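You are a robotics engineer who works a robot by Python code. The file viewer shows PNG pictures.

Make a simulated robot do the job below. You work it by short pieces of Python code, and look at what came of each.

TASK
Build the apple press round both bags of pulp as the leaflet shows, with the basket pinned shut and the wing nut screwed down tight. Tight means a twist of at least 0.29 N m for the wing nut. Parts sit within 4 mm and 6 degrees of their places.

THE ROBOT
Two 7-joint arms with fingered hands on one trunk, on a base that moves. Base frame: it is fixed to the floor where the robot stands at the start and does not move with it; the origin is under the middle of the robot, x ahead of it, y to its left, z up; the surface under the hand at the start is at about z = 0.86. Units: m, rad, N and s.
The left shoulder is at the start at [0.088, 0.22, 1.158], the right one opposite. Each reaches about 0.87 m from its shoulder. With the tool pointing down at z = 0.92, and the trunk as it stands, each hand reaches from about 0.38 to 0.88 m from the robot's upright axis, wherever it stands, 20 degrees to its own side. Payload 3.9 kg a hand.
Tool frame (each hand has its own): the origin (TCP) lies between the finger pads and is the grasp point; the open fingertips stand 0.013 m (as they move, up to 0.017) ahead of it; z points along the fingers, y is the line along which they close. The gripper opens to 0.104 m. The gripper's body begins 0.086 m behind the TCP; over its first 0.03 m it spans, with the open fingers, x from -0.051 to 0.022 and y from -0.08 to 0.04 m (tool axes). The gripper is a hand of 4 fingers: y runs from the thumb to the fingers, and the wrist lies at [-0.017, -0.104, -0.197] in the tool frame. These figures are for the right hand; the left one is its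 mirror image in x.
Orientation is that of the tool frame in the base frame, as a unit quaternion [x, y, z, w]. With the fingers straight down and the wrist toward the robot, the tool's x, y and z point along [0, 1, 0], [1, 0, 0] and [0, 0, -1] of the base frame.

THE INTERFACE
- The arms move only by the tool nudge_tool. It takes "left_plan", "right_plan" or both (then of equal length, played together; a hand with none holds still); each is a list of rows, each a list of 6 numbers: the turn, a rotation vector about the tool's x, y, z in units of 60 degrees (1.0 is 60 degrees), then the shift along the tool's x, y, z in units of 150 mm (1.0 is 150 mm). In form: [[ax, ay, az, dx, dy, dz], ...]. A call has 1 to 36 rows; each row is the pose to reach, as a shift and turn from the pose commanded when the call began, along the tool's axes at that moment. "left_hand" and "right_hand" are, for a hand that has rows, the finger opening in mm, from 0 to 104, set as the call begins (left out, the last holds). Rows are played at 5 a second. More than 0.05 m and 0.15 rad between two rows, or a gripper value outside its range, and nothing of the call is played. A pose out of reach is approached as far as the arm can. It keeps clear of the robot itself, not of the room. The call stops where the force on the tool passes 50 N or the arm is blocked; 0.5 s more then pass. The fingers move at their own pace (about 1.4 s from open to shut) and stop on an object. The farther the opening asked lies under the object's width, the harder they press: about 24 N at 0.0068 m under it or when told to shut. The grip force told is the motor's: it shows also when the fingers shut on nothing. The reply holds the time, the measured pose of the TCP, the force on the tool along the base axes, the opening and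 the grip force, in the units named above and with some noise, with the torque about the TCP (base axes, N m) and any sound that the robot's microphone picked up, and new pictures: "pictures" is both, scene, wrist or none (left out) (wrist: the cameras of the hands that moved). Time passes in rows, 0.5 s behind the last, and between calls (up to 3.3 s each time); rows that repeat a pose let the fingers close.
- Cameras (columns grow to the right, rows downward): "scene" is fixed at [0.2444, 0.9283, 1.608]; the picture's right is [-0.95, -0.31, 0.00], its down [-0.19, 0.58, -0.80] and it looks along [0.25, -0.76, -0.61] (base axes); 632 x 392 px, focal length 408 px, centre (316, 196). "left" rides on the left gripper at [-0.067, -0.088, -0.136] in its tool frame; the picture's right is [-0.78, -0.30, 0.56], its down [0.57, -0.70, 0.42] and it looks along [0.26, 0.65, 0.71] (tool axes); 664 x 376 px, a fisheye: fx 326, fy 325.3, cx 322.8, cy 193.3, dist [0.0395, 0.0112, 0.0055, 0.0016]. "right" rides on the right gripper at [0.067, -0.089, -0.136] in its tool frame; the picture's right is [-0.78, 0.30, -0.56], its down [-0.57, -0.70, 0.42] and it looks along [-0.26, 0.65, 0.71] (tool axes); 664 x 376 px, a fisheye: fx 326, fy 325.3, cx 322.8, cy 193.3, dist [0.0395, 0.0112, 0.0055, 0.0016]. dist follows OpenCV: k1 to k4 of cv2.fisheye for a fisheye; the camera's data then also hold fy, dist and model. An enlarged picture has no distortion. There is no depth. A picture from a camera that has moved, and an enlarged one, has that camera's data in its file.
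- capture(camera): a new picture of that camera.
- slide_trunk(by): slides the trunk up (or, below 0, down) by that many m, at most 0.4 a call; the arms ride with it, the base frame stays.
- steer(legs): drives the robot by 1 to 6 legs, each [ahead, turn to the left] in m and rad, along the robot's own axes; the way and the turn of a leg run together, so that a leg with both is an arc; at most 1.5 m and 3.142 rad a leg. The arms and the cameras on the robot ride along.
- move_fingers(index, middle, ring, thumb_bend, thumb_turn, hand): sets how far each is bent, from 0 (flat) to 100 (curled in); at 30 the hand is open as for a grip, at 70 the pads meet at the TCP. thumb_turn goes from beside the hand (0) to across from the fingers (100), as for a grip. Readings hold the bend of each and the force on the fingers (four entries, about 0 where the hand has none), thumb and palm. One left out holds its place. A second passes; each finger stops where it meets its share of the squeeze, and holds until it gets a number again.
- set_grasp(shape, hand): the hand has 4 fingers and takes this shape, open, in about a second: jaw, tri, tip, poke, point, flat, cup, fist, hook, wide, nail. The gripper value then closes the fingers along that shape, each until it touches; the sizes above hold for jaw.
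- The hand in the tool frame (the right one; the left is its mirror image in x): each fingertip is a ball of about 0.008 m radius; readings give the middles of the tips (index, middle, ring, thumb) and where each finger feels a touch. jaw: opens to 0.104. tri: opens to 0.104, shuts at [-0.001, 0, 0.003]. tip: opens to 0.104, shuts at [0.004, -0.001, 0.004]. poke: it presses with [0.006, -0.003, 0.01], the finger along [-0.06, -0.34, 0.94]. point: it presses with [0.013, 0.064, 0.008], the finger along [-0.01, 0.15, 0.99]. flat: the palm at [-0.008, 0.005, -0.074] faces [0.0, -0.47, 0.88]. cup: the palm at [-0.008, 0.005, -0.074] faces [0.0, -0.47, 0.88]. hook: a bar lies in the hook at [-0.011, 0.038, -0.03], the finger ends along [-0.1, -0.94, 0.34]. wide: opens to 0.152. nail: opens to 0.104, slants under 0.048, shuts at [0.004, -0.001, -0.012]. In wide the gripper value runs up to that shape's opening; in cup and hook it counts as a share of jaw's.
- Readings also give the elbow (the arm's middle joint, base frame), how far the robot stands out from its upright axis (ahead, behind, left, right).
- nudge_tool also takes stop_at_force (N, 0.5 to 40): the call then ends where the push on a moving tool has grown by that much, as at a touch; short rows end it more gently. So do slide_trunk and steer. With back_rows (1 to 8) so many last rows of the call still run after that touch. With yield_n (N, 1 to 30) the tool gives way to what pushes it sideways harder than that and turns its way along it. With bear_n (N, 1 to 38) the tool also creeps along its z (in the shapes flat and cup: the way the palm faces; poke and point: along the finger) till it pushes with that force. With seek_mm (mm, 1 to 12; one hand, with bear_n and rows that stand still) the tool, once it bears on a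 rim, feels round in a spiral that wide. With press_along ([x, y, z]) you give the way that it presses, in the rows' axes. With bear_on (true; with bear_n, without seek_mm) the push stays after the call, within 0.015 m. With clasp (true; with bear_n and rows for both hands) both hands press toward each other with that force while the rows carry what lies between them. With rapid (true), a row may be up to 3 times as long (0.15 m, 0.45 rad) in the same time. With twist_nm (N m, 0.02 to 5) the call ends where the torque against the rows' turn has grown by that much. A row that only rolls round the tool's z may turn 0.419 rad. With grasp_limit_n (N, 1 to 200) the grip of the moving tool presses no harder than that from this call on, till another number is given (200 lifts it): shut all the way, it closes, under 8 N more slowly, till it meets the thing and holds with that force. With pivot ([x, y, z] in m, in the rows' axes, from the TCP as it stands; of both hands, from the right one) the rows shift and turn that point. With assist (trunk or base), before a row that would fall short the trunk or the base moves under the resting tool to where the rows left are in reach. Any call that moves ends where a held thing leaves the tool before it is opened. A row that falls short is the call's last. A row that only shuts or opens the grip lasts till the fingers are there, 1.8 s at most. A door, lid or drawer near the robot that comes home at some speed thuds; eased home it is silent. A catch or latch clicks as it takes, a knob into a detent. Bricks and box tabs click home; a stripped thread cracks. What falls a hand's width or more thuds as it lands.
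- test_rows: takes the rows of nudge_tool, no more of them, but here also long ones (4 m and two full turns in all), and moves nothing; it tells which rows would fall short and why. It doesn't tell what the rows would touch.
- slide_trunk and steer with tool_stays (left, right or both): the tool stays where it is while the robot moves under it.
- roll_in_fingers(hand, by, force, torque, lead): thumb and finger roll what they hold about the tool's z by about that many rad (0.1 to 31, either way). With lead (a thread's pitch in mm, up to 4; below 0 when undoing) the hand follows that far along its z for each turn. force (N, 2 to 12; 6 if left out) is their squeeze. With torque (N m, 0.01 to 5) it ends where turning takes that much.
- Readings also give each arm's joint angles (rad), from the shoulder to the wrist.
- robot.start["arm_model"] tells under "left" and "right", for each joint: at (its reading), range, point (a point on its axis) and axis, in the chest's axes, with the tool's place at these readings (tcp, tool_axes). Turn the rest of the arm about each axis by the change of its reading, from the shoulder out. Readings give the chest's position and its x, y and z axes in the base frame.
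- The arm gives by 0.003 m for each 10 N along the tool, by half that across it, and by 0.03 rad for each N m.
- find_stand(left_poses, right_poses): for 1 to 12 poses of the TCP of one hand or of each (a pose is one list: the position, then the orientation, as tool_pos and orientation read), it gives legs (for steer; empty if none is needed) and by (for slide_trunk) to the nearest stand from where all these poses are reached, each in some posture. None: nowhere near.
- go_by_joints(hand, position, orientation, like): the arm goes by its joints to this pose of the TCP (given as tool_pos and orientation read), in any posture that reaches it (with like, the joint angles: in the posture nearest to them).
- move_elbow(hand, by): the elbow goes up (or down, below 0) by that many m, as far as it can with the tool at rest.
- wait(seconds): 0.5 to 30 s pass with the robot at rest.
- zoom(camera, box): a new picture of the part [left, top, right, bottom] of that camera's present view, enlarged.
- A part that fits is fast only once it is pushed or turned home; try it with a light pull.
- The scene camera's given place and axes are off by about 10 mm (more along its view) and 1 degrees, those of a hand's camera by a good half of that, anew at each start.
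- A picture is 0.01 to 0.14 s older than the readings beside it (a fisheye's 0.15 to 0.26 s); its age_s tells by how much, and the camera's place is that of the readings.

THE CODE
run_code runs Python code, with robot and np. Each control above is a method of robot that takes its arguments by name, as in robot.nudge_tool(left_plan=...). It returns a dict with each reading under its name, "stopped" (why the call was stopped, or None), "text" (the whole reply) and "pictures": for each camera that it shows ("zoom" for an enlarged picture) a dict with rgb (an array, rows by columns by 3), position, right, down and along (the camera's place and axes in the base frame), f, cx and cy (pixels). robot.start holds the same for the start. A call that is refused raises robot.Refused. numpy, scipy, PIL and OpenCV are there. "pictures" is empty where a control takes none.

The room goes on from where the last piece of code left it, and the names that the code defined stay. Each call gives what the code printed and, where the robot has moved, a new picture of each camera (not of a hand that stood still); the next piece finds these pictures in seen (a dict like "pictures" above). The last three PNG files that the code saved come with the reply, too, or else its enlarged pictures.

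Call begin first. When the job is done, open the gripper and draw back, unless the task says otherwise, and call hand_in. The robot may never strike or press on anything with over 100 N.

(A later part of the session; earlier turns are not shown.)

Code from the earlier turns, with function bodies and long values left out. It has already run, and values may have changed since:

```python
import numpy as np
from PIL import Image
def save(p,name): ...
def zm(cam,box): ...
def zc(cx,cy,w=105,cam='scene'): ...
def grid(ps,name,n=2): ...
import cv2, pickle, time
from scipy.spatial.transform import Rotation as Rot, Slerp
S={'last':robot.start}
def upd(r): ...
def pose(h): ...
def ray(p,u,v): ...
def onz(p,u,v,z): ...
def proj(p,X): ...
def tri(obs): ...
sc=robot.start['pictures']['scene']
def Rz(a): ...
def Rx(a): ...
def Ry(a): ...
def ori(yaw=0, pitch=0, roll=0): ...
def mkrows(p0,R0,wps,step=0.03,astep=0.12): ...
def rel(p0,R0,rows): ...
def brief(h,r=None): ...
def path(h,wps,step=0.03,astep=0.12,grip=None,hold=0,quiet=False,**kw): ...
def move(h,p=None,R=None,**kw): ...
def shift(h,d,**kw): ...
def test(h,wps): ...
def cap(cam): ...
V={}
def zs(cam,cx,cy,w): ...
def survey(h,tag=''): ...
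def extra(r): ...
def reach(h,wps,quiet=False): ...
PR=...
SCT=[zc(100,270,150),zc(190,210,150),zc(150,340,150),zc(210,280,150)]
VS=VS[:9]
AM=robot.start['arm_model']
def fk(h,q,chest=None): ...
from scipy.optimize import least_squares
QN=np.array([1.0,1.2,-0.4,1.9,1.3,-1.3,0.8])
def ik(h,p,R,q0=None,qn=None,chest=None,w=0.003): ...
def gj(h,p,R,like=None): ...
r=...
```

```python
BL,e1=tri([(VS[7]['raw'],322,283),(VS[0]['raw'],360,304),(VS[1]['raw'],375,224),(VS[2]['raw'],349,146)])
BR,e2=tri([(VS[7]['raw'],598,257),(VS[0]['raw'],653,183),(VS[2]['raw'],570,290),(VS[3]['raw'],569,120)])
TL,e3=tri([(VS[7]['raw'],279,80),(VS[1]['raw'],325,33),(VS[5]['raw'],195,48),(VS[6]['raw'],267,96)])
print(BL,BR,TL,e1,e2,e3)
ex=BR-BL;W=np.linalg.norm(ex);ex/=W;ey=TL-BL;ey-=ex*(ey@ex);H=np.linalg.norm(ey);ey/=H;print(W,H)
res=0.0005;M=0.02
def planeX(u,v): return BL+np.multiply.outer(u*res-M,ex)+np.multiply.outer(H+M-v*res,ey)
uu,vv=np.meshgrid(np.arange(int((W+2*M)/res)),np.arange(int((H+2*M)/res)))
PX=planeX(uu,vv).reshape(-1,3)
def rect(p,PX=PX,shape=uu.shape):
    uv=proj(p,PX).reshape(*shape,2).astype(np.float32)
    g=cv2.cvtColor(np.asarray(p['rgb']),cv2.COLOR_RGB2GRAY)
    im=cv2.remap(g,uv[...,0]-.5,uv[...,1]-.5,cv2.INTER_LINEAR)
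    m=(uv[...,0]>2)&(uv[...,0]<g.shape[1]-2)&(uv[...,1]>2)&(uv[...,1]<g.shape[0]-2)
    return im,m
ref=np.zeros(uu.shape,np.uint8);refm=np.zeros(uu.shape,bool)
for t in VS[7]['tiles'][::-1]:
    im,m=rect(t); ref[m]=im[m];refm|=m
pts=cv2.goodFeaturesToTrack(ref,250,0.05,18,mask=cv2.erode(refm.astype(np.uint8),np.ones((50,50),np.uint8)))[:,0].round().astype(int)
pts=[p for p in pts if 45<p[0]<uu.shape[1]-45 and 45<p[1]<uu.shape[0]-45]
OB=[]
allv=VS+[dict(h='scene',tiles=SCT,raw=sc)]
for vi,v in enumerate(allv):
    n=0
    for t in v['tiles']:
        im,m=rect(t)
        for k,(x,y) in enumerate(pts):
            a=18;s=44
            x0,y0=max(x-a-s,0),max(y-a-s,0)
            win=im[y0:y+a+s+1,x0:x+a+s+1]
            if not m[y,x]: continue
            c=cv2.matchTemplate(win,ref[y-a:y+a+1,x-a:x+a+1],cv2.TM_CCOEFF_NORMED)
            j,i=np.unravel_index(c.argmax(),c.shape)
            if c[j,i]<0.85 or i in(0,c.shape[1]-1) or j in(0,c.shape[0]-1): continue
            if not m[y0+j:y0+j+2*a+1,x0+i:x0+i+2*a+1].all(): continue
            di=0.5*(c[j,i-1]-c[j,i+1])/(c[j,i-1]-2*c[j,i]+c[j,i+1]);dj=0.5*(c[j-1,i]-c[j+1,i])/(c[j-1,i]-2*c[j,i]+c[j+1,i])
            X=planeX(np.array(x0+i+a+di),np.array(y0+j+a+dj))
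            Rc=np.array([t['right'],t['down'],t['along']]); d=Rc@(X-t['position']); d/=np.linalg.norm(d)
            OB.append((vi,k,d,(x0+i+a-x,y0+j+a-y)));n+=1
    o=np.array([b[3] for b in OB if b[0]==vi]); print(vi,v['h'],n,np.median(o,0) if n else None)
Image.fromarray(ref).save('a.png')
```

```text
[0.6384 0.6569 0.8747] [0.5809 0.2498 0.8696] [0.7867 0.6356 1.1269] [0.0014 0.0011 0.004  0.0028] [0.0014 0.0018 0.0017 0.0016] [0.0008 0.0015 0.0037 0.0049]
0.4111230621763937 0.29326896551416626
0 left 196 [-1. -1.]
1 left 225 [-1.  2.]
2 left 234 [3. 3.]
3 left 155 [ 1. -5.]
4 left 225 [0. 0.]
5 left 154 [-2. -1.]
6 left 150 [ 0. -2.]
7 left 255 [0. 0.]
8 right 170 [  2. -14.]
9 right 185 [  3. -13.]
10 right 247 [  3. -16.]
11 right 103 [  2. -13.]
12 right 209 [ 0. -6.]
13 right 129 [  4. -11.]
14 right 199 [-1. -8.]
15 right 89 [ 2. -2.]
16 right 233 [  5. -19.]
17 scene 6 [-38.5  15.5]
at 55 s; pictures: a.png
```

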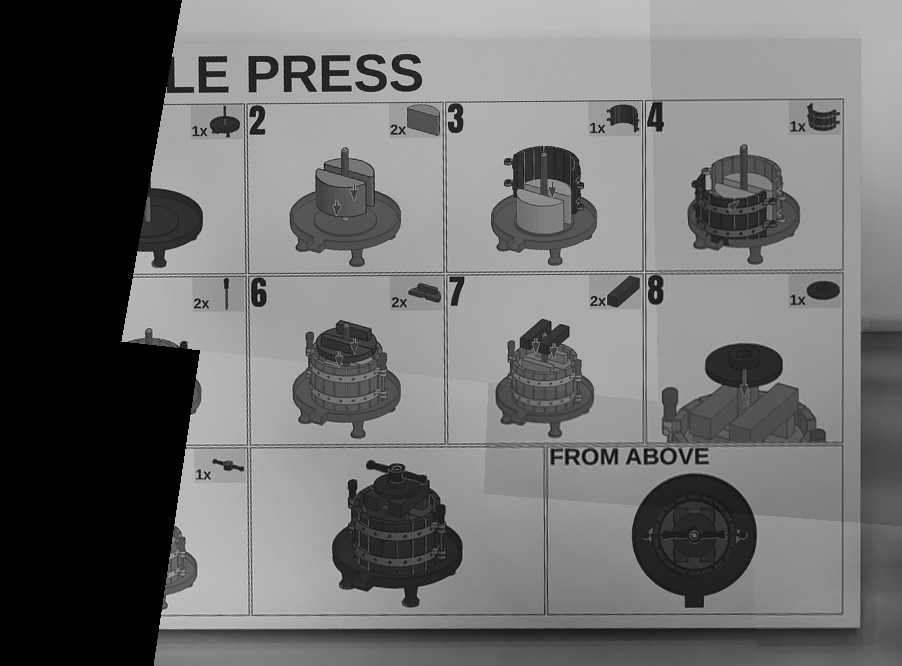

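```python
from scipy.sparse import lil_matrix
ob=[b for b in OB if b[0]<17]
vi=np.array([b[0] for b in ob]);ki=np.array([b[1] for b in ob]);D=np.array([b[2] for b in ob])
Rv=np.array([np.array([v['raw']['right'],v['raw']['down'],v['raw']['along']]).T for v in VS]);Pv=np.array([v['raw']['position'] for v in VS]);hv=np.array([0 if v['h']=='left' else 1 for v in VS])
X0=np.array([planeX(np.array(float(x)),np.array(float(y))) for x,y in pts]);nv=len(VS);npnt=len(X0)
def unpack(x): return x[:12].reshape(2,6),x[12:12+6*nv].reshape(nv,6),x[12+6*nv:].reshape(-1,3)
def f(x):
    c,e,X=unpack(x)
    Rr=Rot.from_rotvec(e[:,:3]).as_matrix()@Rv
    Rc=Rr@Rot.from_rotvec(c[hv,:3]).as_matrix();Pc=Pv+e[:,3:]+np.einsum('nij,nj->ni',Rr,c[hv,3:])
    d=np.einsum('nji,nj->ni',Rc[vi],X[ki]-Pc[vi]);d/=np.linalg.norm(d,axis=1)[:,None]
    return np.r_[((d-D)/0.0006).ravel(),(e/np.array([.0012]*3+[.0005]*3)).ravel(),(c/np.array([.01]*3+[.005]*3)).ravel(),((X-X0)/0.05).ravel()]
x0=np.r_[np.zeros(12+6*nv),X0.ravel()]
def solve(x0):
    x=x0.copy()
    for it in range(8):
        r0=f(x);n=len(ob)
        e=np.linalg.norm(r0[:3*n].reshape(-1,3),axis=1);w=np.r_[np.repeat(1/np.sqrt(1+(e/(1.5 if it>2 else 20))**2),3),np.ones(len(r0)-3*n)]
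        J=np.zeros((len(r0),len(x)))
        for j in range(len(x)):
            y=x.copy();y[j]+=1e-6;J[:,j]=(f(y)-r0)/1e-6
        J*=w[:,None];Hh=J.T@J;x-=np.linalg.solve(Hh,J.T@(r0*w))
    return x,np.median(e),np.sqrt(np.diag(np.linalg.inv(Hh)))
x,e,sd=solve(x0);c,ee,XB=unpack(x)
print('med',e);print(c);print(sd[:12].reshape(2,6));print(ee*1000)
```

```text
med 0.17798322642281827
[[-0.0029 -0.0039 -0.0041  0.0031 -0.0009 -0.0059]
 [-0.001  -0.0057 -0.01    0.0013  0.0039  0.0023]]
[[0.001  0.0009 0.0009 0.0005 0.0004 0.0006]
 [0.0009 0.0009 0.001  0.0005 0.0005 0.0006]]
[[ 1.0919 -0.0664  0.4095  0.3336 -0.6314  0.5144]
 [ 0.3811 -2.6404  0.5761 -1.3605 -0.7626  0.6812]
 [-0.0351  0.627   1.5616 -0.1784 -0.2547  0.2951]
 [-0.3305  1.2718  0.1113 -0.3547  0.3771 -0.8813]
 [-0.4921 -0.6764  0.4792  0.9352  0.2814  0.0807]
 [-1.1482  2.6784 -0.5133  1.0031 -0.5164 -0.615 ]
 [ 1.9044 -0.116  -2.2209 -0.1385  0.0279 -0.7442]
 [-0.0348 -0.0826 -0.8941 -0.0343  1.0404  0.3584]
 [-0.7354 -0.1327 -1.0452  0.9858 -0.6637  0.2332]
 [-2.0099  0.5675 -0.1135  0.5836  1.1791  0.094 ]
 [ 0.9289  0.3072 -0.3142 -0.4968  0.5838 -1.9025]
 [-0.354   0.8798  1.1828 -1.1756 -0.9325  0.3947]
 [ 1.0375 -1.1999 -0.4343  0.3359  0.3248  0.4326]
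 [ 0.8945  0.2015 -0.5241  0.5222 -0.6125  0.7957]
 [-1.0487 -0.3282  0.7043  0.1671  0.2548  0.3382]
 [ 0.4737 -0.3888  0.1071  0.302   0.6652  0.0553]
 [ 1.1645 -0.0197  0.5789 -1.455  -0.2969 -0.1114]]
at 55 s; pictures: none, as the robot has not moved
```

```python
CAL={'left':c[0].copy(),'right':c[1].copy(),'scene':np.zeros(6)}
def fix(p,cam):
    q=dict(p); q['cam']=cam
    if 'nom' not in q: q['nom']=(np.array([p['right'],p['down'],p['along']]).T,np.array(p['position']))
    R,P=q['nom'];k=CAL[cam]
    Rn=R@Rot.from_rotvec(k[:3]).as_matrix();q['position']=P+R@k[3:]
    q['right'],q['down'],q['along']=Rn.T
    return q
def cap(cam): return fix(robot.capture(camera=cam)['pictures'][cam],cam)
def zm(cam,box): return fix(robot.zoom(camera=cam,box=[int(round(b)) for b in box])['pictures']['zoom'],cam)
def look(cam,X,size,raw=None):
    "zoom on world point X, about size m wide"
    raw=raw or cap(cam)
    X=np.array(X,float);u,v=proj(raw,X)[0];d=np.linalg.norm(X-raw['position']);w=max(24,raw['f']*size/d)
    Hh,Ww=raw['rgb'].shape[:2]
    if cam=='scene': a,b=w/2,w/2*392/632
    else: a=b=w/2
    b=min(b,Hh/2-1);a=min(a,Ww/2-1)
    u=np.clip(u,a,Ww-a);v=np.clip(v,b,Hh-b)
    return zm(cam,[u-a,v-b,u+a,v+b])
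# scene camera from the leaflet
tb=[]
for t in SCT:
    im,m=rect(t)
    for k,(x_,y_) in enumerate(pts):
        a=22;s=70
        xx,yy=max(x_-a-s,0),max(y_-a-s,0)
        if min(x_,y_)<a+1: continue
        cc=cv2.matchTemplate(im[yy:y_+a+s+1,xx:x_+a+s+1],ref[y_-a:y_+a+1,x_-a:x_+a+1],cv2.TM_CCOEFF_NORMED)
        j,i=np.unravel_index(cc.argmax(),cc.shape)
        if cc[j,i]<0.8 or not m[yy+j:yy+j+2*a+1,xx+i:xx+i+2*a+1].all(): continue
        X=planeX(np.array(float(xx+i+a)),np.array(float(yy+j+a)));d=X-t['position'];tb.append((XB[k],d/np.linalg.norm(d)))
print(len(tb))
Rs=np.array([sc['right'],sc['down'],sc['along']]).T
XS=np.array([a for a,b in tb]);DS=np.array([b for a,b in tb])@Rs
def fs(k):
    d=(XS-(sc['position']+Rs@k[3:]))@(Rs@Rot.from_rotvec(k[:3]).as_matrix());d/=np.linalg.norm(d,axis=1)[:,None];return np.r_[((d-DS)/0.0005).ravel(),k/0.02]
s=least_squares(fs,np.zeros(6),loss='cauchy');print(s.x,np.median(np.abs(s.fun)));CAL['scene']=s.x
V['s_tray']=fix(V['s_tray'],'scene');V['s_mat']=fix(V['s_mat'],'scene')
w=([0.48,0.04,1.15],ori(15,-25))
if reach('right',[w]): move('right',*w,hold=2)
raw=cap('right');V['t1']=look('right',[0.51,0.11,0.92],0.30,raw)
save(V['t1'],'a.png');save(V['s_tray'],'b.png')
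```

```text
212
[ 0.0075  0.0138 -0.0109  0.0084 -0.0085  0.0041] 0.17636413604560364
every row is in reach
right p [0.4781 0.0415 1.1499] yaw 15.1 z [-0.414 -0.111 -0.903] F [-0.7, -0.7, 0.0] T [-0.05, -0.01, -0.04] w 0.1038 g 0.0 stop: None
at 58 s; pictures: scene, right, a.png, b.png
```

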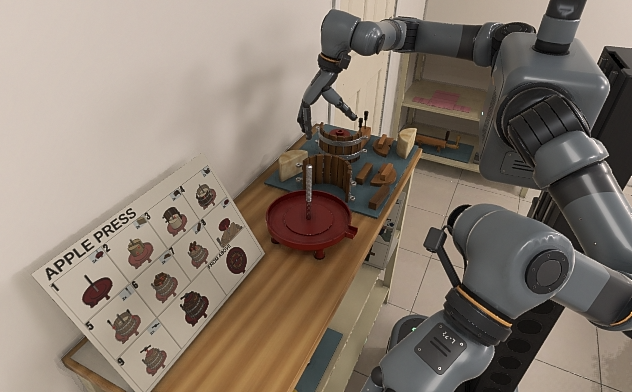

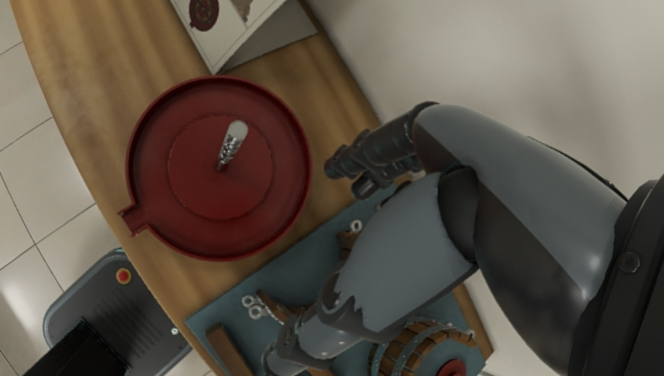

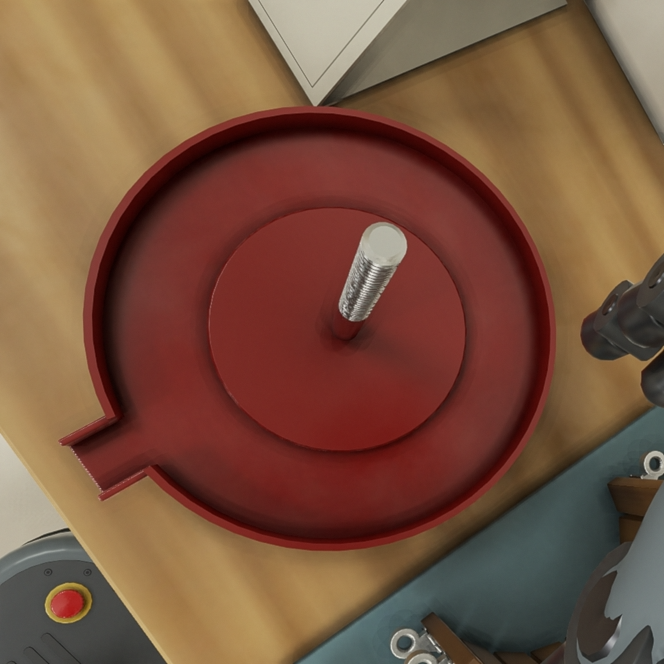

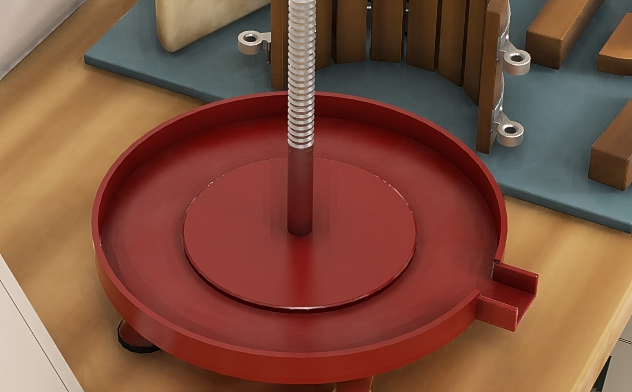

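```python
MV=[]
for w,tg in [(([0.56,-0.20,1.14],ori(0,-30)),[[0.56,-0.08,0.9]]),(([0.40,-0.20,1.14],ori(0,-30)),[[0.42,-0.10,0.9],[0.56,-0.08,0.9]]),(([0.42,-0.44,1.14],ori(0,-30)),[[0.42,-0.33,0.9],[0.56,-0.3,0.9]]),(([0.56,-0.44,1.14],ori(-5,-30)),[[0.56,-0.3,0.9],[0.42,-0.33,0.9]])]:
    if reach('right',[w]): move('right',*w,hold=2)
    raw=cap('right')
    for X in tg: MV.append(look('right',X,0.27,raw))
print(S['last']['right_joint angles'])
grid([MV[0],MV[2],MV[1]],'a.png');grid([MV[3],MV[6],MV[4],MV[5]],'b.png')
```

```text
every row is in reach
right p [ 0.5621 -0.2027  1.1414] yaw 0.1 z [-0.493 -0.003 -0.87 ] F [-0.7, -1.1, 0.0] T [0.0, 0.0, -0.01] w 0.1038 g 0.0 stop: None
every row is in reach
right p [ 0.3996 -0.1977  1.1417] yaw 0.1 z [-0.499  0.001 -0.867] F [-0.6, -0.4, -0.3] T [0.01, 0.0, -0.02] w 0.1038 g 0.0 stop: None
every row is in reach
right p [ 0.4193 -0.4404  1.1386] yaw -0.2 z [-0.504 -0.    -0.864] F [0.1, -0.6, 1.0] T [-0.02, 0.01, -0.02] w 0.1038 g 0.1 stop: None
every row is in reach
right p [ 0.559  -0.4376  1.142 ] yaw -4.8 z [-0.497  0.044 -0.866] F [-1.0, -0.2, 0.0] T [0.01, 0.01, -0.02] w 0.1038 g 0.0 stop: None
[0.967, 1.424, -0.775, 1.536, 1.55, -1.592, 0.415]
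at 67 s; pictures: scene, right, a.png, b.png
```

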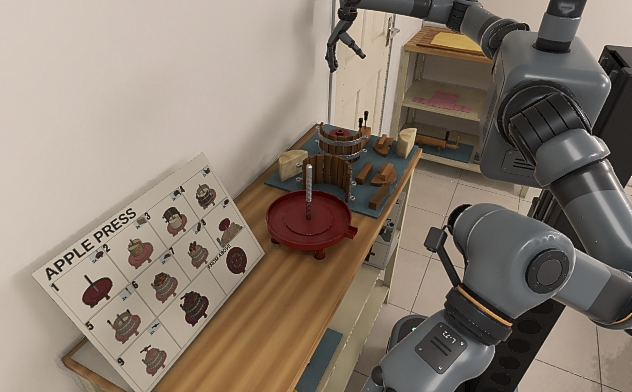

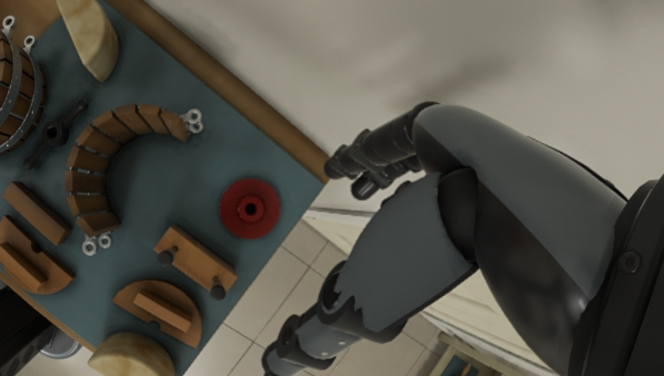

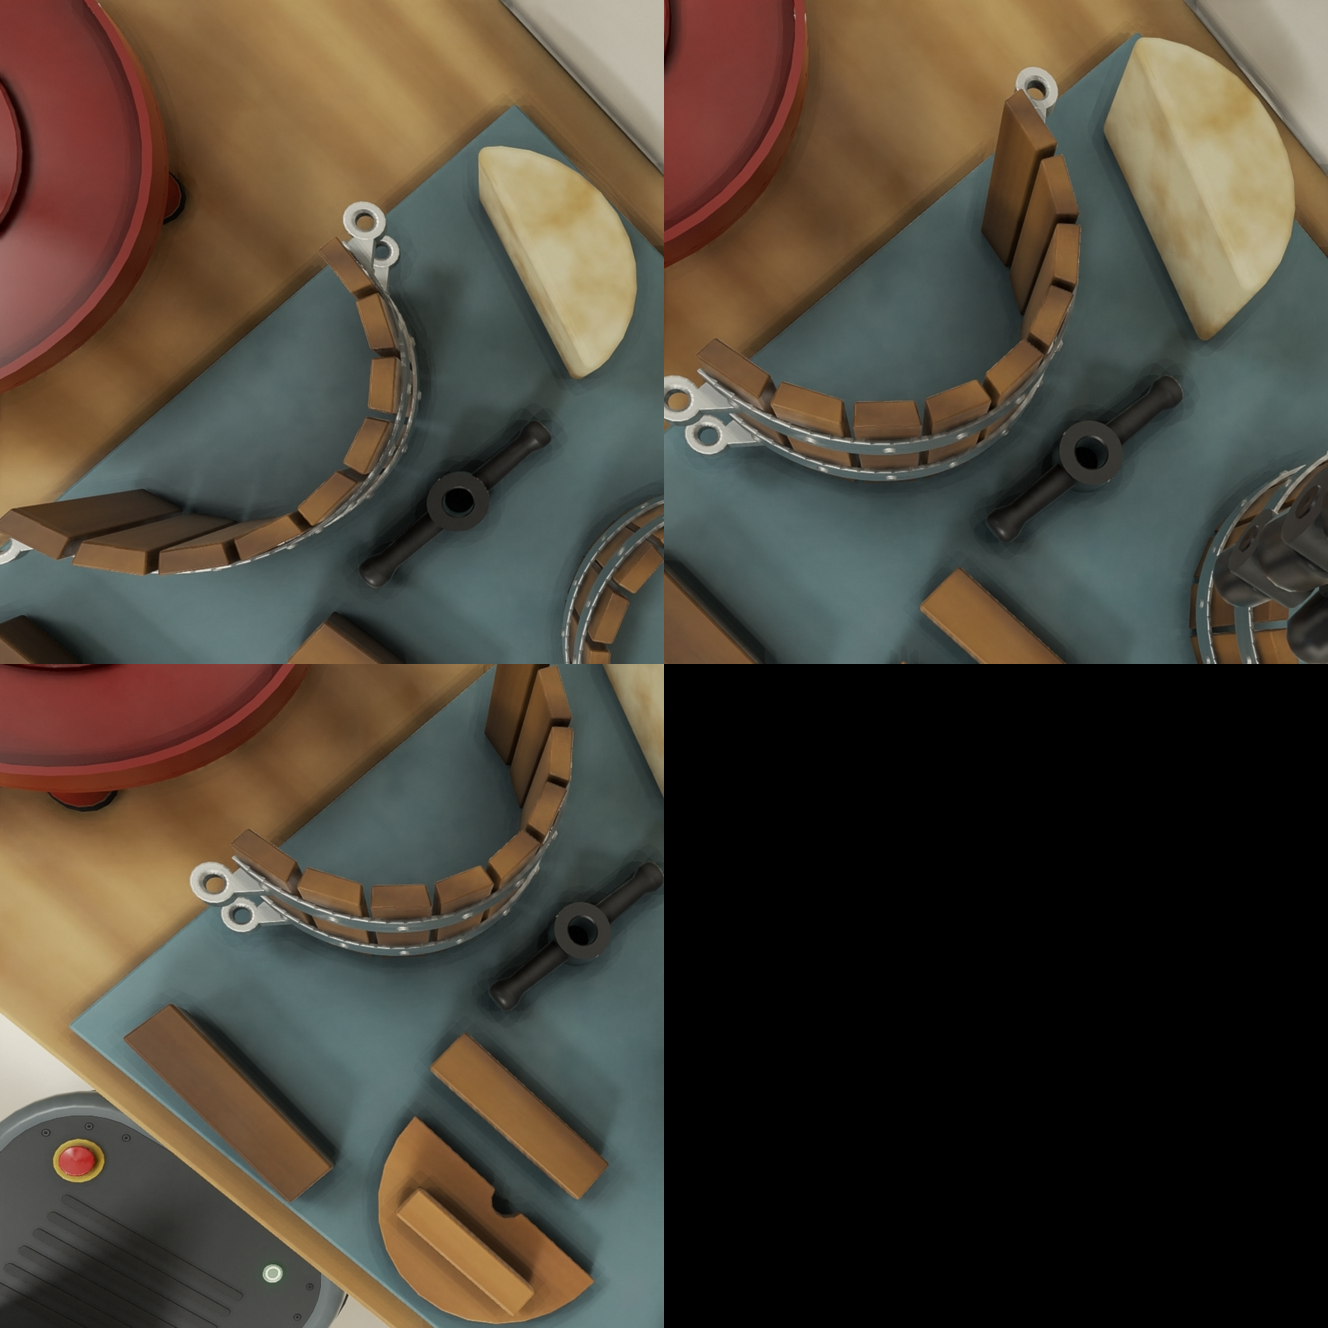

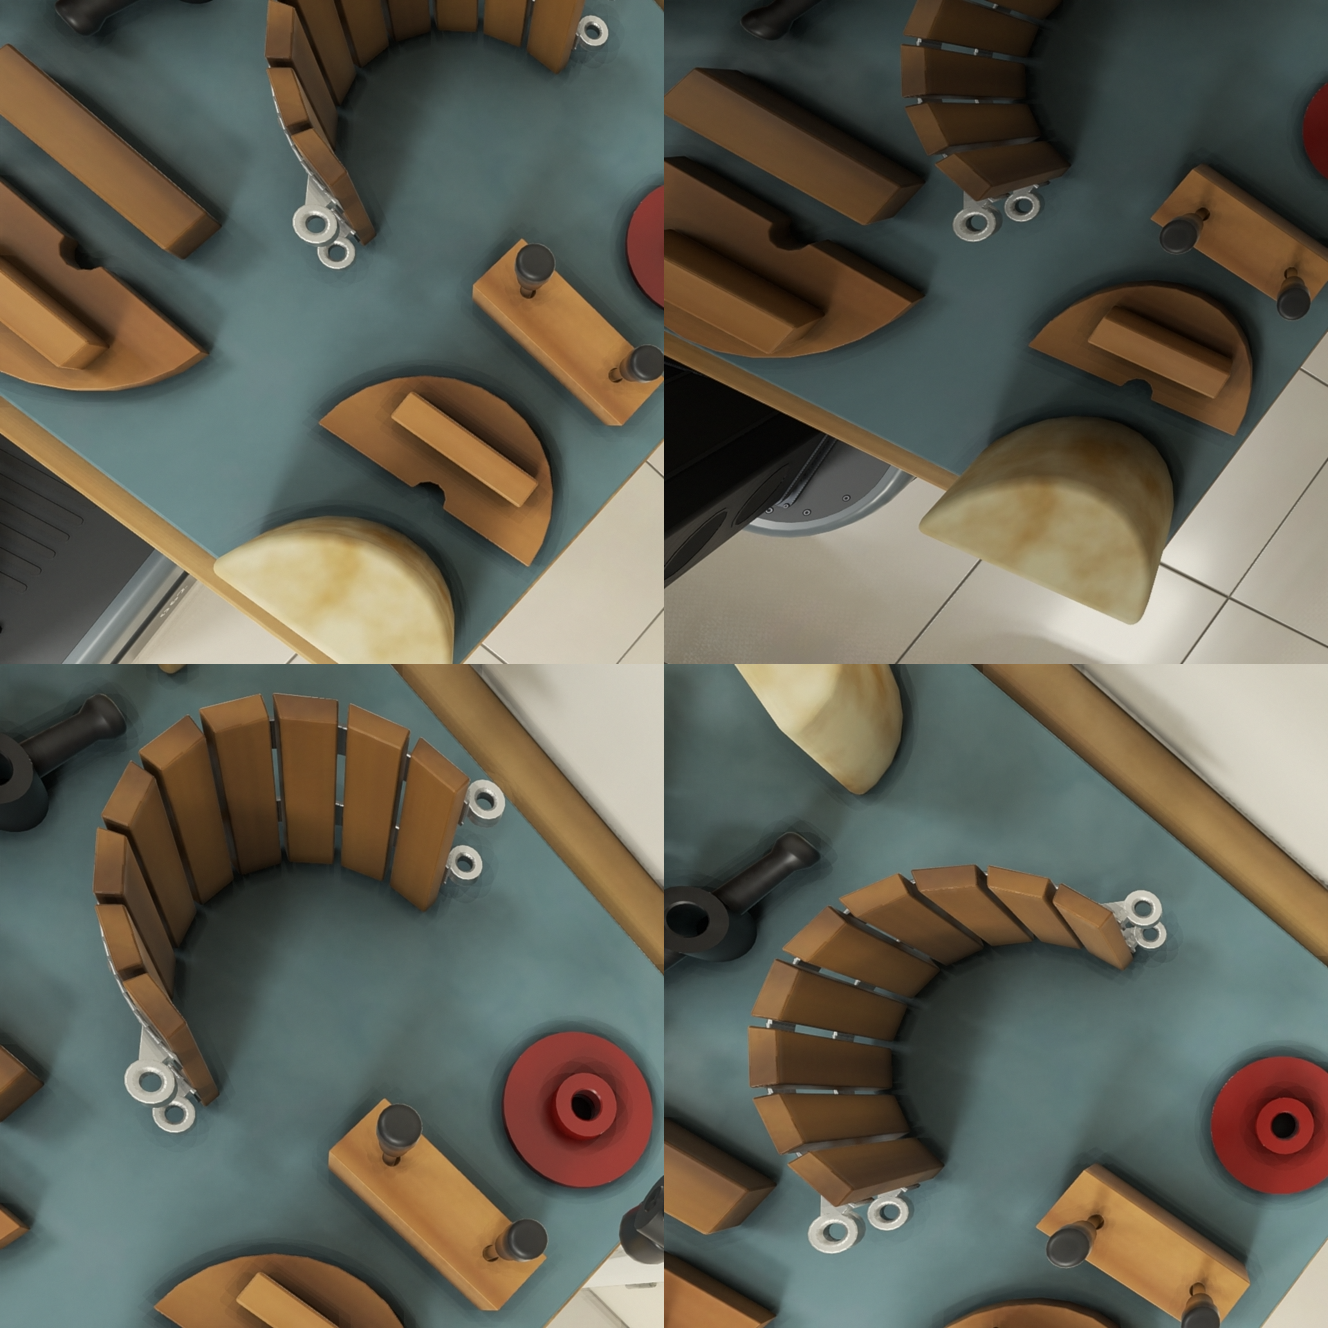

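```python
st=V['s_tray'];t1=V['t1']
T={}
def TT(n,*obs):
    X,e=tri(obs);T[n]=X;print(n,X,(e*1000).round(1));return X
TT('A_far_up',(MV[0],364,220),(MV[2],372,87))
TT('A_far_lo',(MV[0],382,250),(st,251,37))
TT('A_near_up',(MV[2],14,398),(MV[1],213,219),(st,516,57))
TT('A_near_lo',(MV[2],44,435),(MV[1],239,251),(st,510,129))
TT('B_near_up',(MV[3],315,222),(MV[6],310,224),(MV[4],149,418),(MV[5],168,570))
TT('B_near_lo',(MV[3],336,252),(MV[6],358,205),(MV[4],173,448),(MV[5],224,549))
TT('B_far_up',(MV[4],486,137),(MV[5],478,244))
TT('B_far_lo',(MV[4],464,198),(MV[5],486,269))
TT('nut',(MV[0],458,501),(MV[2],427,452),(MV[1],582,266),(MV[5],31,254))
TT('matc',(MV[0],514,106),(MV[2],472,33),(st,84,57))
TT('bag1a',(MV[0],485,150),(MV[2],478,42))
TT('bag1b',(MV[0],578,377),(MV[2],596,280))
TT('washer',(MV[4],586,440),(MV[5],620,461))
TT('pin1',(MV[3],534,262),(MV[6],513,236),(MV[4],400,461),(MV[5],403,586))
TT('pin2',(MV[3],643,363),(MV[6],630,302),(MV[4],525,576))
TT('hole1',(MV[3],527,292),(MV[4],391,495),(MV[5],432,558))
TT('Btop',(MV[4],468,117),(MV[5],449,245))
TT('Atop',(MV[0],337,237),(MV[2],354,91))
TT('P2cleat',(MV[3],391,416),(MV[6],424,339))
TT('P2cleat2',(MV[3],521,507),(MV[6],551,399))
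TT('P2c1',(MV[3],319,423),(MV[6],365,346))
TT('P2c2',(MV[3],530,566),(MV[6],570,436))
TT('bag2a',(MV[3],215,567),(MV[6],256,526))
TT('spout1',(t1,60,440),(st,516,307))
TT('spout2',(t1,99,496),(st,538,273))
TT('spbase',(t1,346,328),(st,300,230))
TT('blk2',(MV[1],578,535),(MV[3],166,250),(MV[6],205,222))
```

```text
A_far_up [ 0.5952 -0.0486  0.9626] [0.5 0.5]
A_far_lo [ 0.596  -0.0479  0.9064] [0.1 0.1]
A_near_up [ 0.421  -0.0232  0.948 ] [0.5 0.3 0.2]
A_near_lo [ 0.4206 -0.0231  0.895 ] [0.5 0.5 0. ]
B_near_up [ 0.4427 -0.2847  0.959 ] [0.6 0.4 0.5 0.4]
B_near_lo [ 0.4429 -0.2843  0.9042] [0.2 0.4 0.6 0.7]
B_far_up [ 0.6195 -0.3091  0.9467] [0.4 0.4]
B_far_lo [ 0.6201 -0.3087  0.8928] [0.9 0.9]
nut [ 0.5174 -0.1485  0.8889] [2.5 0.7 0.5 1.4]
matc [ 0.7108 -0.0434  0.8677] [1.1 1.3 0.4]
bag1a [ 0.6571 -0.0624  0.9411] [0.7 0.7]
bag1b [ 0.5929 -0.1566  0.9722] [2.3 2.3]
washer [ 0.5669 -0.4221  0.8878] [0.4 0.4]
pin1 [ 0.4795 -0.3619  0.9818] [0.8 0.5 0.4 1.1]
pin2 [ 0.4741 -0.4234  0.9771] [1.2 1.3 0.3]
hole1 [ 0.4803 -0.3642  0.9125] [0.5 0.3 0.7]
Btop [ 0.6089 -0.3034  0.9666] [0.4 0.4]
Atop [ 0.582  -0.0482  0.9745] [0.2 0.2]
P2cleat [ 0.3936 -0.3483  0.9023] [0.1 0.1]
P2cleat2 [ 0.3913 -0.424   0.9076] [0.3 0.3]
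P2c1 [ 0.3712 -0.3227  0.8833] [0.3 0.3]
P2c2 [ 0.3673 -0.4482  0.8868] [0. 0.]
bag2a [ 0.306  -0.3327  0.9367] [0.1 0.1]
spout1 [0.3742 0.1608 0.922 ] [0.5 0.5]
spout2 [0.3696 0.1314 0.9222] [0.6 0.6]
spbase [0.5045 0.1264 0.9111] [0.6 0.6]
blk2 [ 0.4012 -0.228   0.8926] [0.7 1.1 1.2]
at 67 s; pictures: none, as the robot has not moved
```

```python
def ortho(p,O,ex,ey,w,h,res=0.0005,tick=0.02,lab=True):
    "resample picture p on the plane O + a*ex + b*ey ; a in w=(a0,a1) to the right, b in h=(b0,b1) downward"
    a=np.arange(w[0],w[1],res)+res/2;b=np.arange(h[0],h[1],res)+res/2;A,B=np.meshgrid(a,b)
    X=np.array(O)+A[...,None]*np.array(ex)+B[...,None]*np.array(ey)
    uv=proj(p,X.reshape(-1,3)).reshape(*A.shape,2).astype(np.float32)
    im=cv2.remap(np.asarray(p['rgb']),uv[...,0]-.5,uv[...,1]-.5,cv2.INTER_CUBIC)
    if tick:
        ov=im.copy()
        for t in np.arange(np.ceil(w[0]/tick),w[1]/tick)*tick:
            x=int(round((t-w[0])/res));cv2.line(ov,(x,0),(x,len(b)),(0,255,255) if abs(t)>1e-6 else (255,255,0),1)
        for t in np.arange(np.ceil(h[0]/tick),h[1]/tick)*tick:
            y=int(round((t-h[0])/res));cv2.line(ov,(0,y),(len(a),y),(0,255,255) if abs(t)>1e-6 else (255,255,0),1)
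        im=cv2.addWeighted(im,0.7,ov,0.3,0)
        if lab:
            for t in np.arange(np.ceil(w[0]/tick),w[1]/tick)*tick: cv2.putText(im,'%d'%round(t*1000),(int((t-w[0])/res)+1,10),0,0.33,(255,255,0),1)
            for t in np.arange(np.ceil(h[0]/tick),h[1]/tick)*tick: cv2.putText(im,'%d'%round(t*1000),(1,int((t-h[0])/res)-2),0,0.33,(255,255,0),1)
    return im
def grip(h,mm,n=3,**kw):
    r=upd(robot.nudge_tool(**{h+'_plan':[[0]*6]*n,h+'_hand':mm},**kw));extra(r)
    print('  w',r[h+'_width'],'g',r[h+'_grasp_force'],'ff',r[h+'_finger forces'],'tips',np.array(r[h+'_fingertips']).round(3).tolist(),'F',r.get(h+'_mean force'),r['stopped']); return r
def shape(h,s):
    r=upd(robot.set_grasp(shape=s,hand=h));extra(r);return r
w=([0.5,0.0,1.15],ori(15,0,26))
if reach('right',[([0.5,-0.2,1.18],ori(0,0)),w]): path('right',[([0.5,-0.2,1.18],ori(0,0)),w],hold=2)
ims=[]
for s_,mm in [('jaw',70),('jaw',10),('tri',50),('tri',15),('tip',50),('tip',15),('nail',25),('poke',None)]:
    if S['last']['right_shape']!=s_: shape('right',s_)
    if mm is not None: grip('right',mm,6)
    p,R=pose('right');z=look('scene',p-0.05*R[:,2],0.32)
    ims.append(ortho(z,p,-R[:,1],R[:,2],(-0.08,0.1),(-0.15,0.03)))
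grid(ims,'a.png',4)
shape('right','jaw')
V['s_sp']=look('scene',[0.505,0.126,1.0],0.27);save(V['s_sp'],'b.png')
```

```text
every row is in reach
right p [ 0.5012 -0.0032  1.1499] yaw 14.9 z [-0.115  0.42  -0.9  ] F [-0.7, 0.1, 0.0] T [0.01, 0.01, 0.0] w 0.1038 g 0.1 stop: None
  w 0.0716 g 0.0 ff [0.0, 0.0, 0.0, 0.0, 0.0, 0.1] tips [[0.011, 0.042, 0.004], [-0.011, 0.043, 0.004], [-0.033, 0.043, -0.0], [0.0, -0.044, 0.002]] F [0.02, -0.01, -0.01] None
  w 0.0091 g 0.0 ff [0.0, 0.0, 0.0, 0.1, 0.0, 0.0] tips [[0.008, 0.013, 0.004], [-0.011, 0.012, 0.004], [-0.031, 0.013, 0.001], [-0.001, -0.014, 0.003]] F [0.05, -0.25, -0.08] None
  w 0.049 g 0.0 ff [0.0, 0.0, 0.0, 0.0, 0.0, 0.1] tips [[0.01, 0.032, 0.003], [-0.011, 0.033, 0.004], [-0.03, -0.007, -0.054], [0.0, -0.033, 0.003]] F [-0.18, 0.1, 0.06] None
  w 0.0152 g 0.0 ff [0.0, 0.0, 0.1, 0.0, 0.1, 0.0] tips [[0.009, 0.015, 0.004], [-0.011, 0.015, 0.003], [-0.03, -0.007, -0.054], [-0.0, -0.016, 0.004]] F [-0.04, 0.1, -0.17] None
  w 0.0482 g 0.1 ff [0.0, 0.0, 0.0, 0.0, 0.0, 0.1] tips [[0.01, 0.032, 0.004], [-0.011, -0.005, -0.046], [-0.03, -0.007, -0.054], [0.0, -0.034, 0.003]] F [0.2, 0.01, -0.15] None
  w 0.0154 g 0.1 ff [0.0, 0.1, 0.0, 0.0, 0.0, 0.1] tips [[0.009, 0.015, 0.004], [-0.011, -0.005, -0.046], [-0.03, -0.007, -0.054], [-0.0, -0.016, 0.003]] F [-0.26, 0.07, 0.12] None
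  w 0.0248 g 0.0 ff [0.0, 0.0, 0.1, 0.1, 0.0, 0.1] tips [[0.008, 0.019, -0.012], [-0.011, -0.003, -0.047], [-0.03, -0.007, -0.054], [0.001, -0.021, -0.013]] F [0.05, -0.23, -0.07] None
at 94 s; pictures: scene, right, a.png, b.png
```

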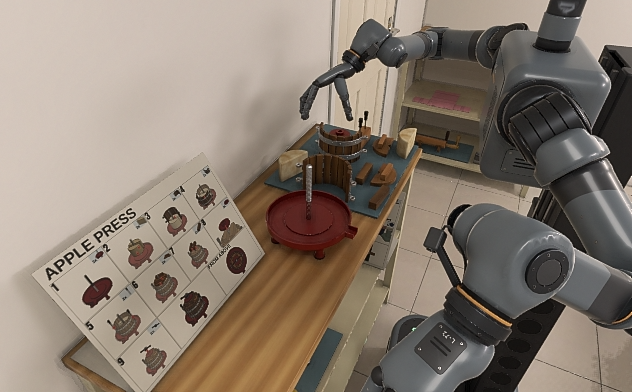

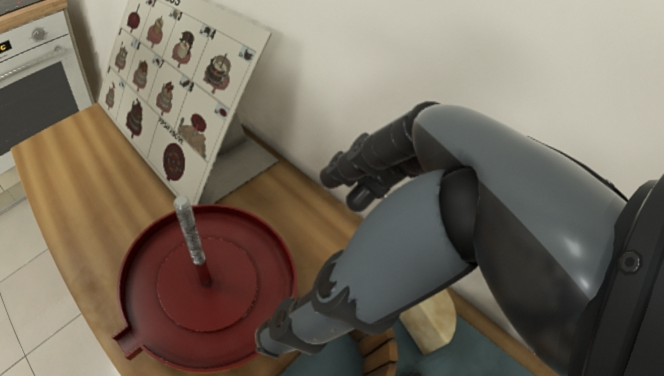

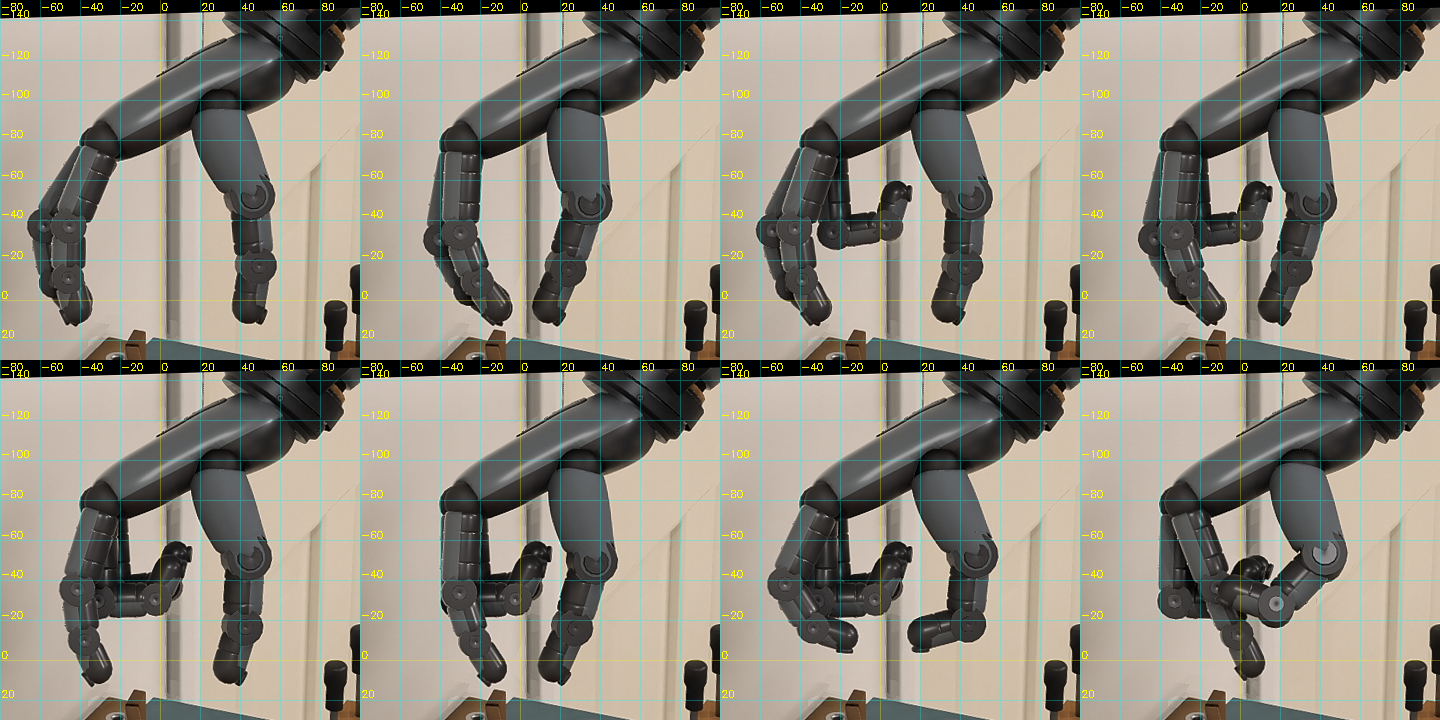

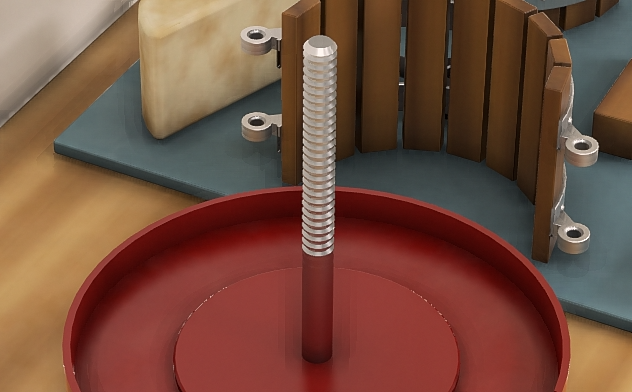

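```python
def circ(c,r,z,a0=0,a1=360,n=90):
    a=np.radians(np.linspace(a0,a1,n));return np.c_[c[0]+r*np.cos(a),c[1]+r*np.sin(a),np.full(n,z)]
def draw(p,curves,col=(0,255,0),sc_=1,crop=None):
    im=np.ascontiguousarray(np.asarray(p['rgb'])).copy()
    if sc_!=1: im=cv2.resize(im,None,fx=sc_,fy=sc_,interpolation=cv2.INTER_CUBIC)
    for cu in curves:
        uv=proj(p,cu)*sc_-0.5
        if len(uv)==1: cv2.drawMarker(im,tuple(int(round(a)) for a in uv[0]),col,cv2.MARKER_CROSS,7,1)
        else:
            for a in uv: cv2.circle(im,(int(round(a[0]*16)),int(round(a[1]*16))),10,col,-1,cv2.LINE_AA,4)
    return im
def seg(a,b,n=20): return np.linspace(np.array(a,float),np.array(b,float),n)
def pad(im,h=664,w=664):
    o=np.zeros((h,w,3),np.uint8);o[:im.shape[0],:im.shape[1]]=im[:h,:w];return o
def fitcirc(obs,x0):
    # obs: list of (pic,[(u,v),...]) ; horizontal circle cx,cy,z,r
    def f(x):
        o=[]
        for p,l in obs:
            for u,v in l:
                X=onz(p,u,v,x[2]);o.append(np.hypot(*(X[:2]-x[:2]))-x[3])
        return np.array(o)
    s=least_squares(f,x0,x_scale=0.001);return s.x,np.abs(s.fun).max()
sp=V['s_sp']
TT('sptop',(t1,384,242),(sp,320,42))
TT('spbase',(t1,346,328),(sp,317,355))
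print('platform',fitcirc([(t1,[(209,325),(330,208),(466,330),(340,450),(243,243),(430,415)]),(st,[(183,232),(300,308),(417,230),(230,170),(380,178)])],[.505,.126,.911,.066]))
print('rim out',fitcirc([(t1,[(84,320),(320,106),(556,335),(325,549)]),(st,[(92,222),(300,91),(507,220),(300,356)])],[.505,.126,.925,.118]))
for z in (0.94,):
    print([onz(MV[0],u,v,z) for u,v in [(480,150),(578,378),(637,290),(590,188)]])
C=np.array([0.5045,0.1264])
cv=[circ(C,.066,.911),circ(C,.118,.925),circ(C,.007,T['sptop'][2],n=20)]
grid([draw(t1,cv),pad(draw(st,cv))],'a.png')
```

```text
sptop [0.5038 0.1275 1.0797] [0.4 0.4]
spbase [0.5045 0.1264 0.9115] [0.6 0.6]
platform (array([0.5043, 0.1267, 0.9124, 0.0644]), np.float64(0.0007294701183201552))
rim out (array([0.5043, 0.127 , 0.9241, 0.1134]), np.float64(0.0008141083416635525))
[array([ 0.656 , -0.0598,  0.94  ]), array([ 0.5968, -0.1563,  0.94  ]), array([ 0.6491, -0.1541,  0.94  ]), array([ 0.675 , -0.1077,  0.94  ])]
at 94 s; pictures: a.png
```

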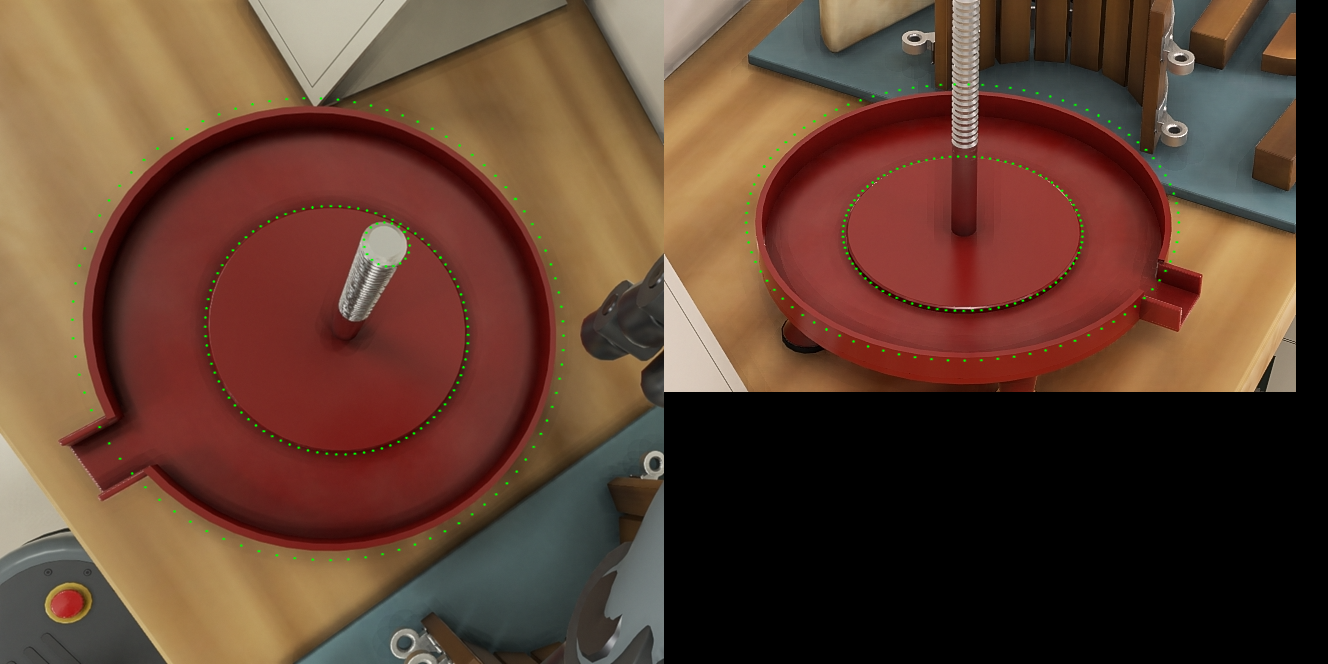

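```python
C=np.array([0.5043,0.1269]);PSI=-8.4;ZP=0.912;ZM=0.868
U=Rz(PSI)@[1,0,0];Vv=Rz(PSI)@[0,1,0];EZ=np.array([0,0,1.])
def P(u,v,z): return np.array([C[0],C[1],z])+u*U+v*Vv
def top(p,c,z,s=0.08,res=0.0004,yaw=0,tick=0.02):
    "plan view: up = direction yaw, left = +90deg. labels: right = -v, down = -u"
    return ortho(p,[c[0],c[1],z],Rz(yaw)@[0,-1,0],Rz(yaw)@[-1,0,0],(-s,s),(-s,s),res,tick)
print('back edge',onz(MV[0],500,0,.864),onz(MV[0],664,170,.864),onz(MV[4],482,0,.864),onz(MV[4],664,210,.864))
print('front edge',onz(MV[1],0,343,.864),onz(MV[1],418,664,.864))
def bagm(c,a,z0,h=0.073,R=0.061,d=0.009):
    u=Rz(a)@[1,0,0];v=Rz(a)@[0,1,0];al=np.degrees(np.arccos(d/R));hw=R*np.sin(np.radians(al));cv=[]
    for z in (z0,z0+h):
        o=np.array([c[0],c[1],z]);cv+=[circ(c,R,z,a-al,a+al,40),seg(o+d*u+hw*v,o+d*u-hw*v,30)]
    return cv
V['s_b1']=look('scene',[0.64,-0.11,0.91],0.2);V['s_b2']=look('scene',[0.33,-0.39,0.91],0.2)
grid([top(MV[0],[0.64,-0.11],0.94,yaw=-31.6),top(MV[2],[0.64,-0.11],0.94,yaw=-31.6),top(V['s_b1'],[0.64,-0.11],0.94,yaw=-31.6),top(MV[3],[0.33,-0.39],0.94,yaw=-3),top(MV[6],[0.33,-0.39],0.94,yaw=-3),top(V['s_b2'],[0.33,-0.39],0.94,yaw=-3)],'a.png',3)
grid([V['s_b1'],V['s_b2']],'b.png')
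```

```text
back edge [ 0.7549 -0.002   0.864 ] [ 0.7398 -0.1285  0.864 ] [ 0.7249 -0.2504  0.864 ] [ 0.7086 -0.3855  0.864 ]
front edge [0.3273 0.0346 0.864 ] [ 0.3008 -0.2039  0.864 ]
at 94 s; pictures: a.png, b.png
```

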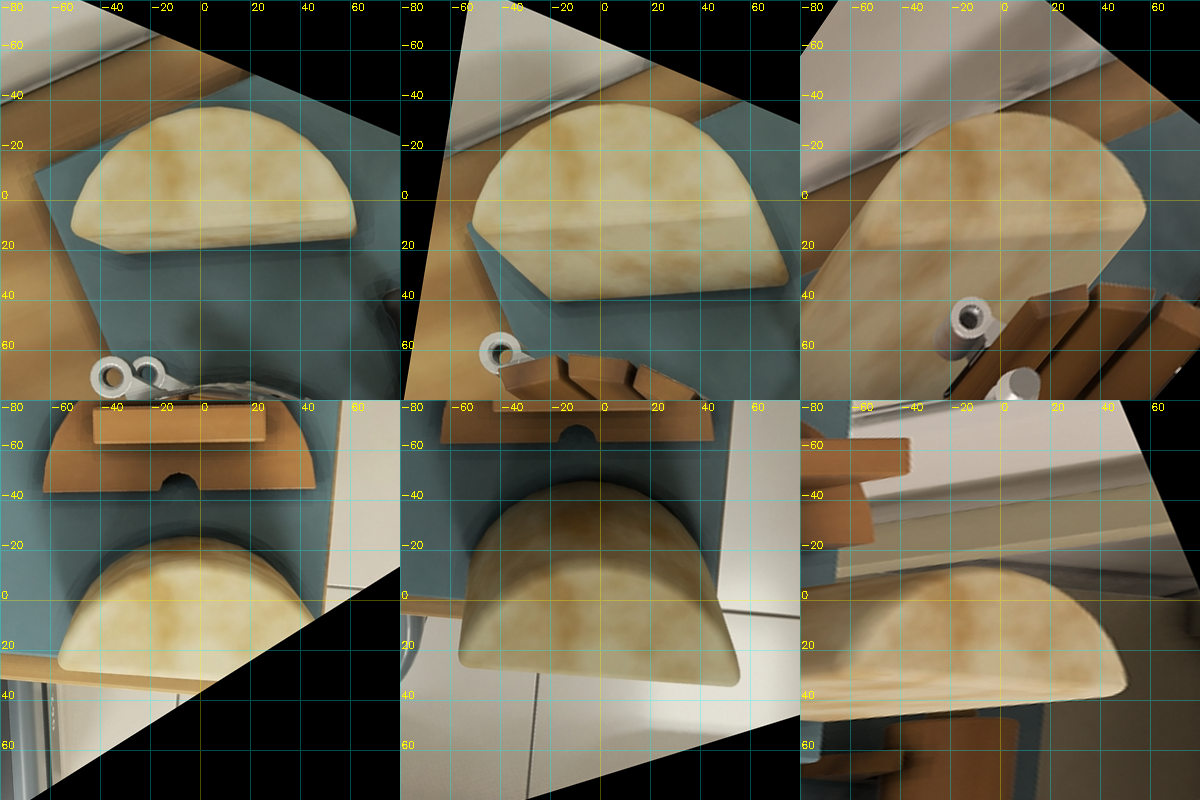

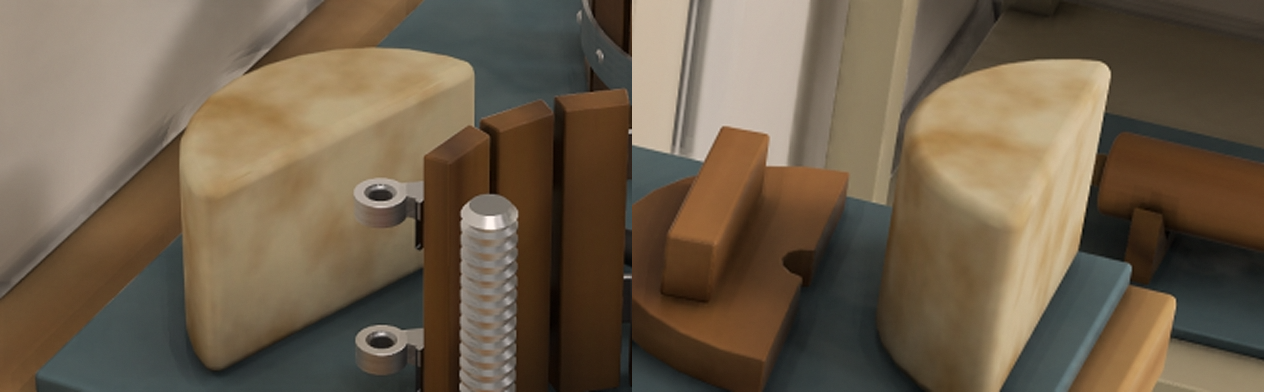

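```python
def fromtop(c,yaw,right,down): return np.array(c)+(Rz(yaw)@[-down/1000,-right/1000,0])[:2]
ap=fromtop([0.64,-0.11],-31.6,2,-37.5);B1=(ap-0.060*(Rz(-27.9)@[1,0,0])[:2],-27.9)
ap=fromtop([0.33,-0.39],-3,1,-18.5);B2=(ap-0.060*(Rz(-7.4)@[1,0,0])[:2],-7.4)
print(B1,B2)
m1=bagm(*B1,ZM,0.073,0.060,0.011);m2=bagm(*B2,ZM,0.073,0.060,0.011)
grid([pad(draw(MV[0],m1)[80:472,270:],392,632),pad(draw(MV[2],m1)[:392,270:],392,632),draw(V['s_b1'],m1),draw(V['s_b2'],m2),pad(draw(MV[3],m2)[272:],392,632),pad(draw(MV[6],m2)[272:],392,632)],'a.png')
```

```text
(array([ 0.6179, -0.1033]), -27.9) (array([ 0.2889, -0.3842]), -7.4)
at 94 s; pictures: a.png
```

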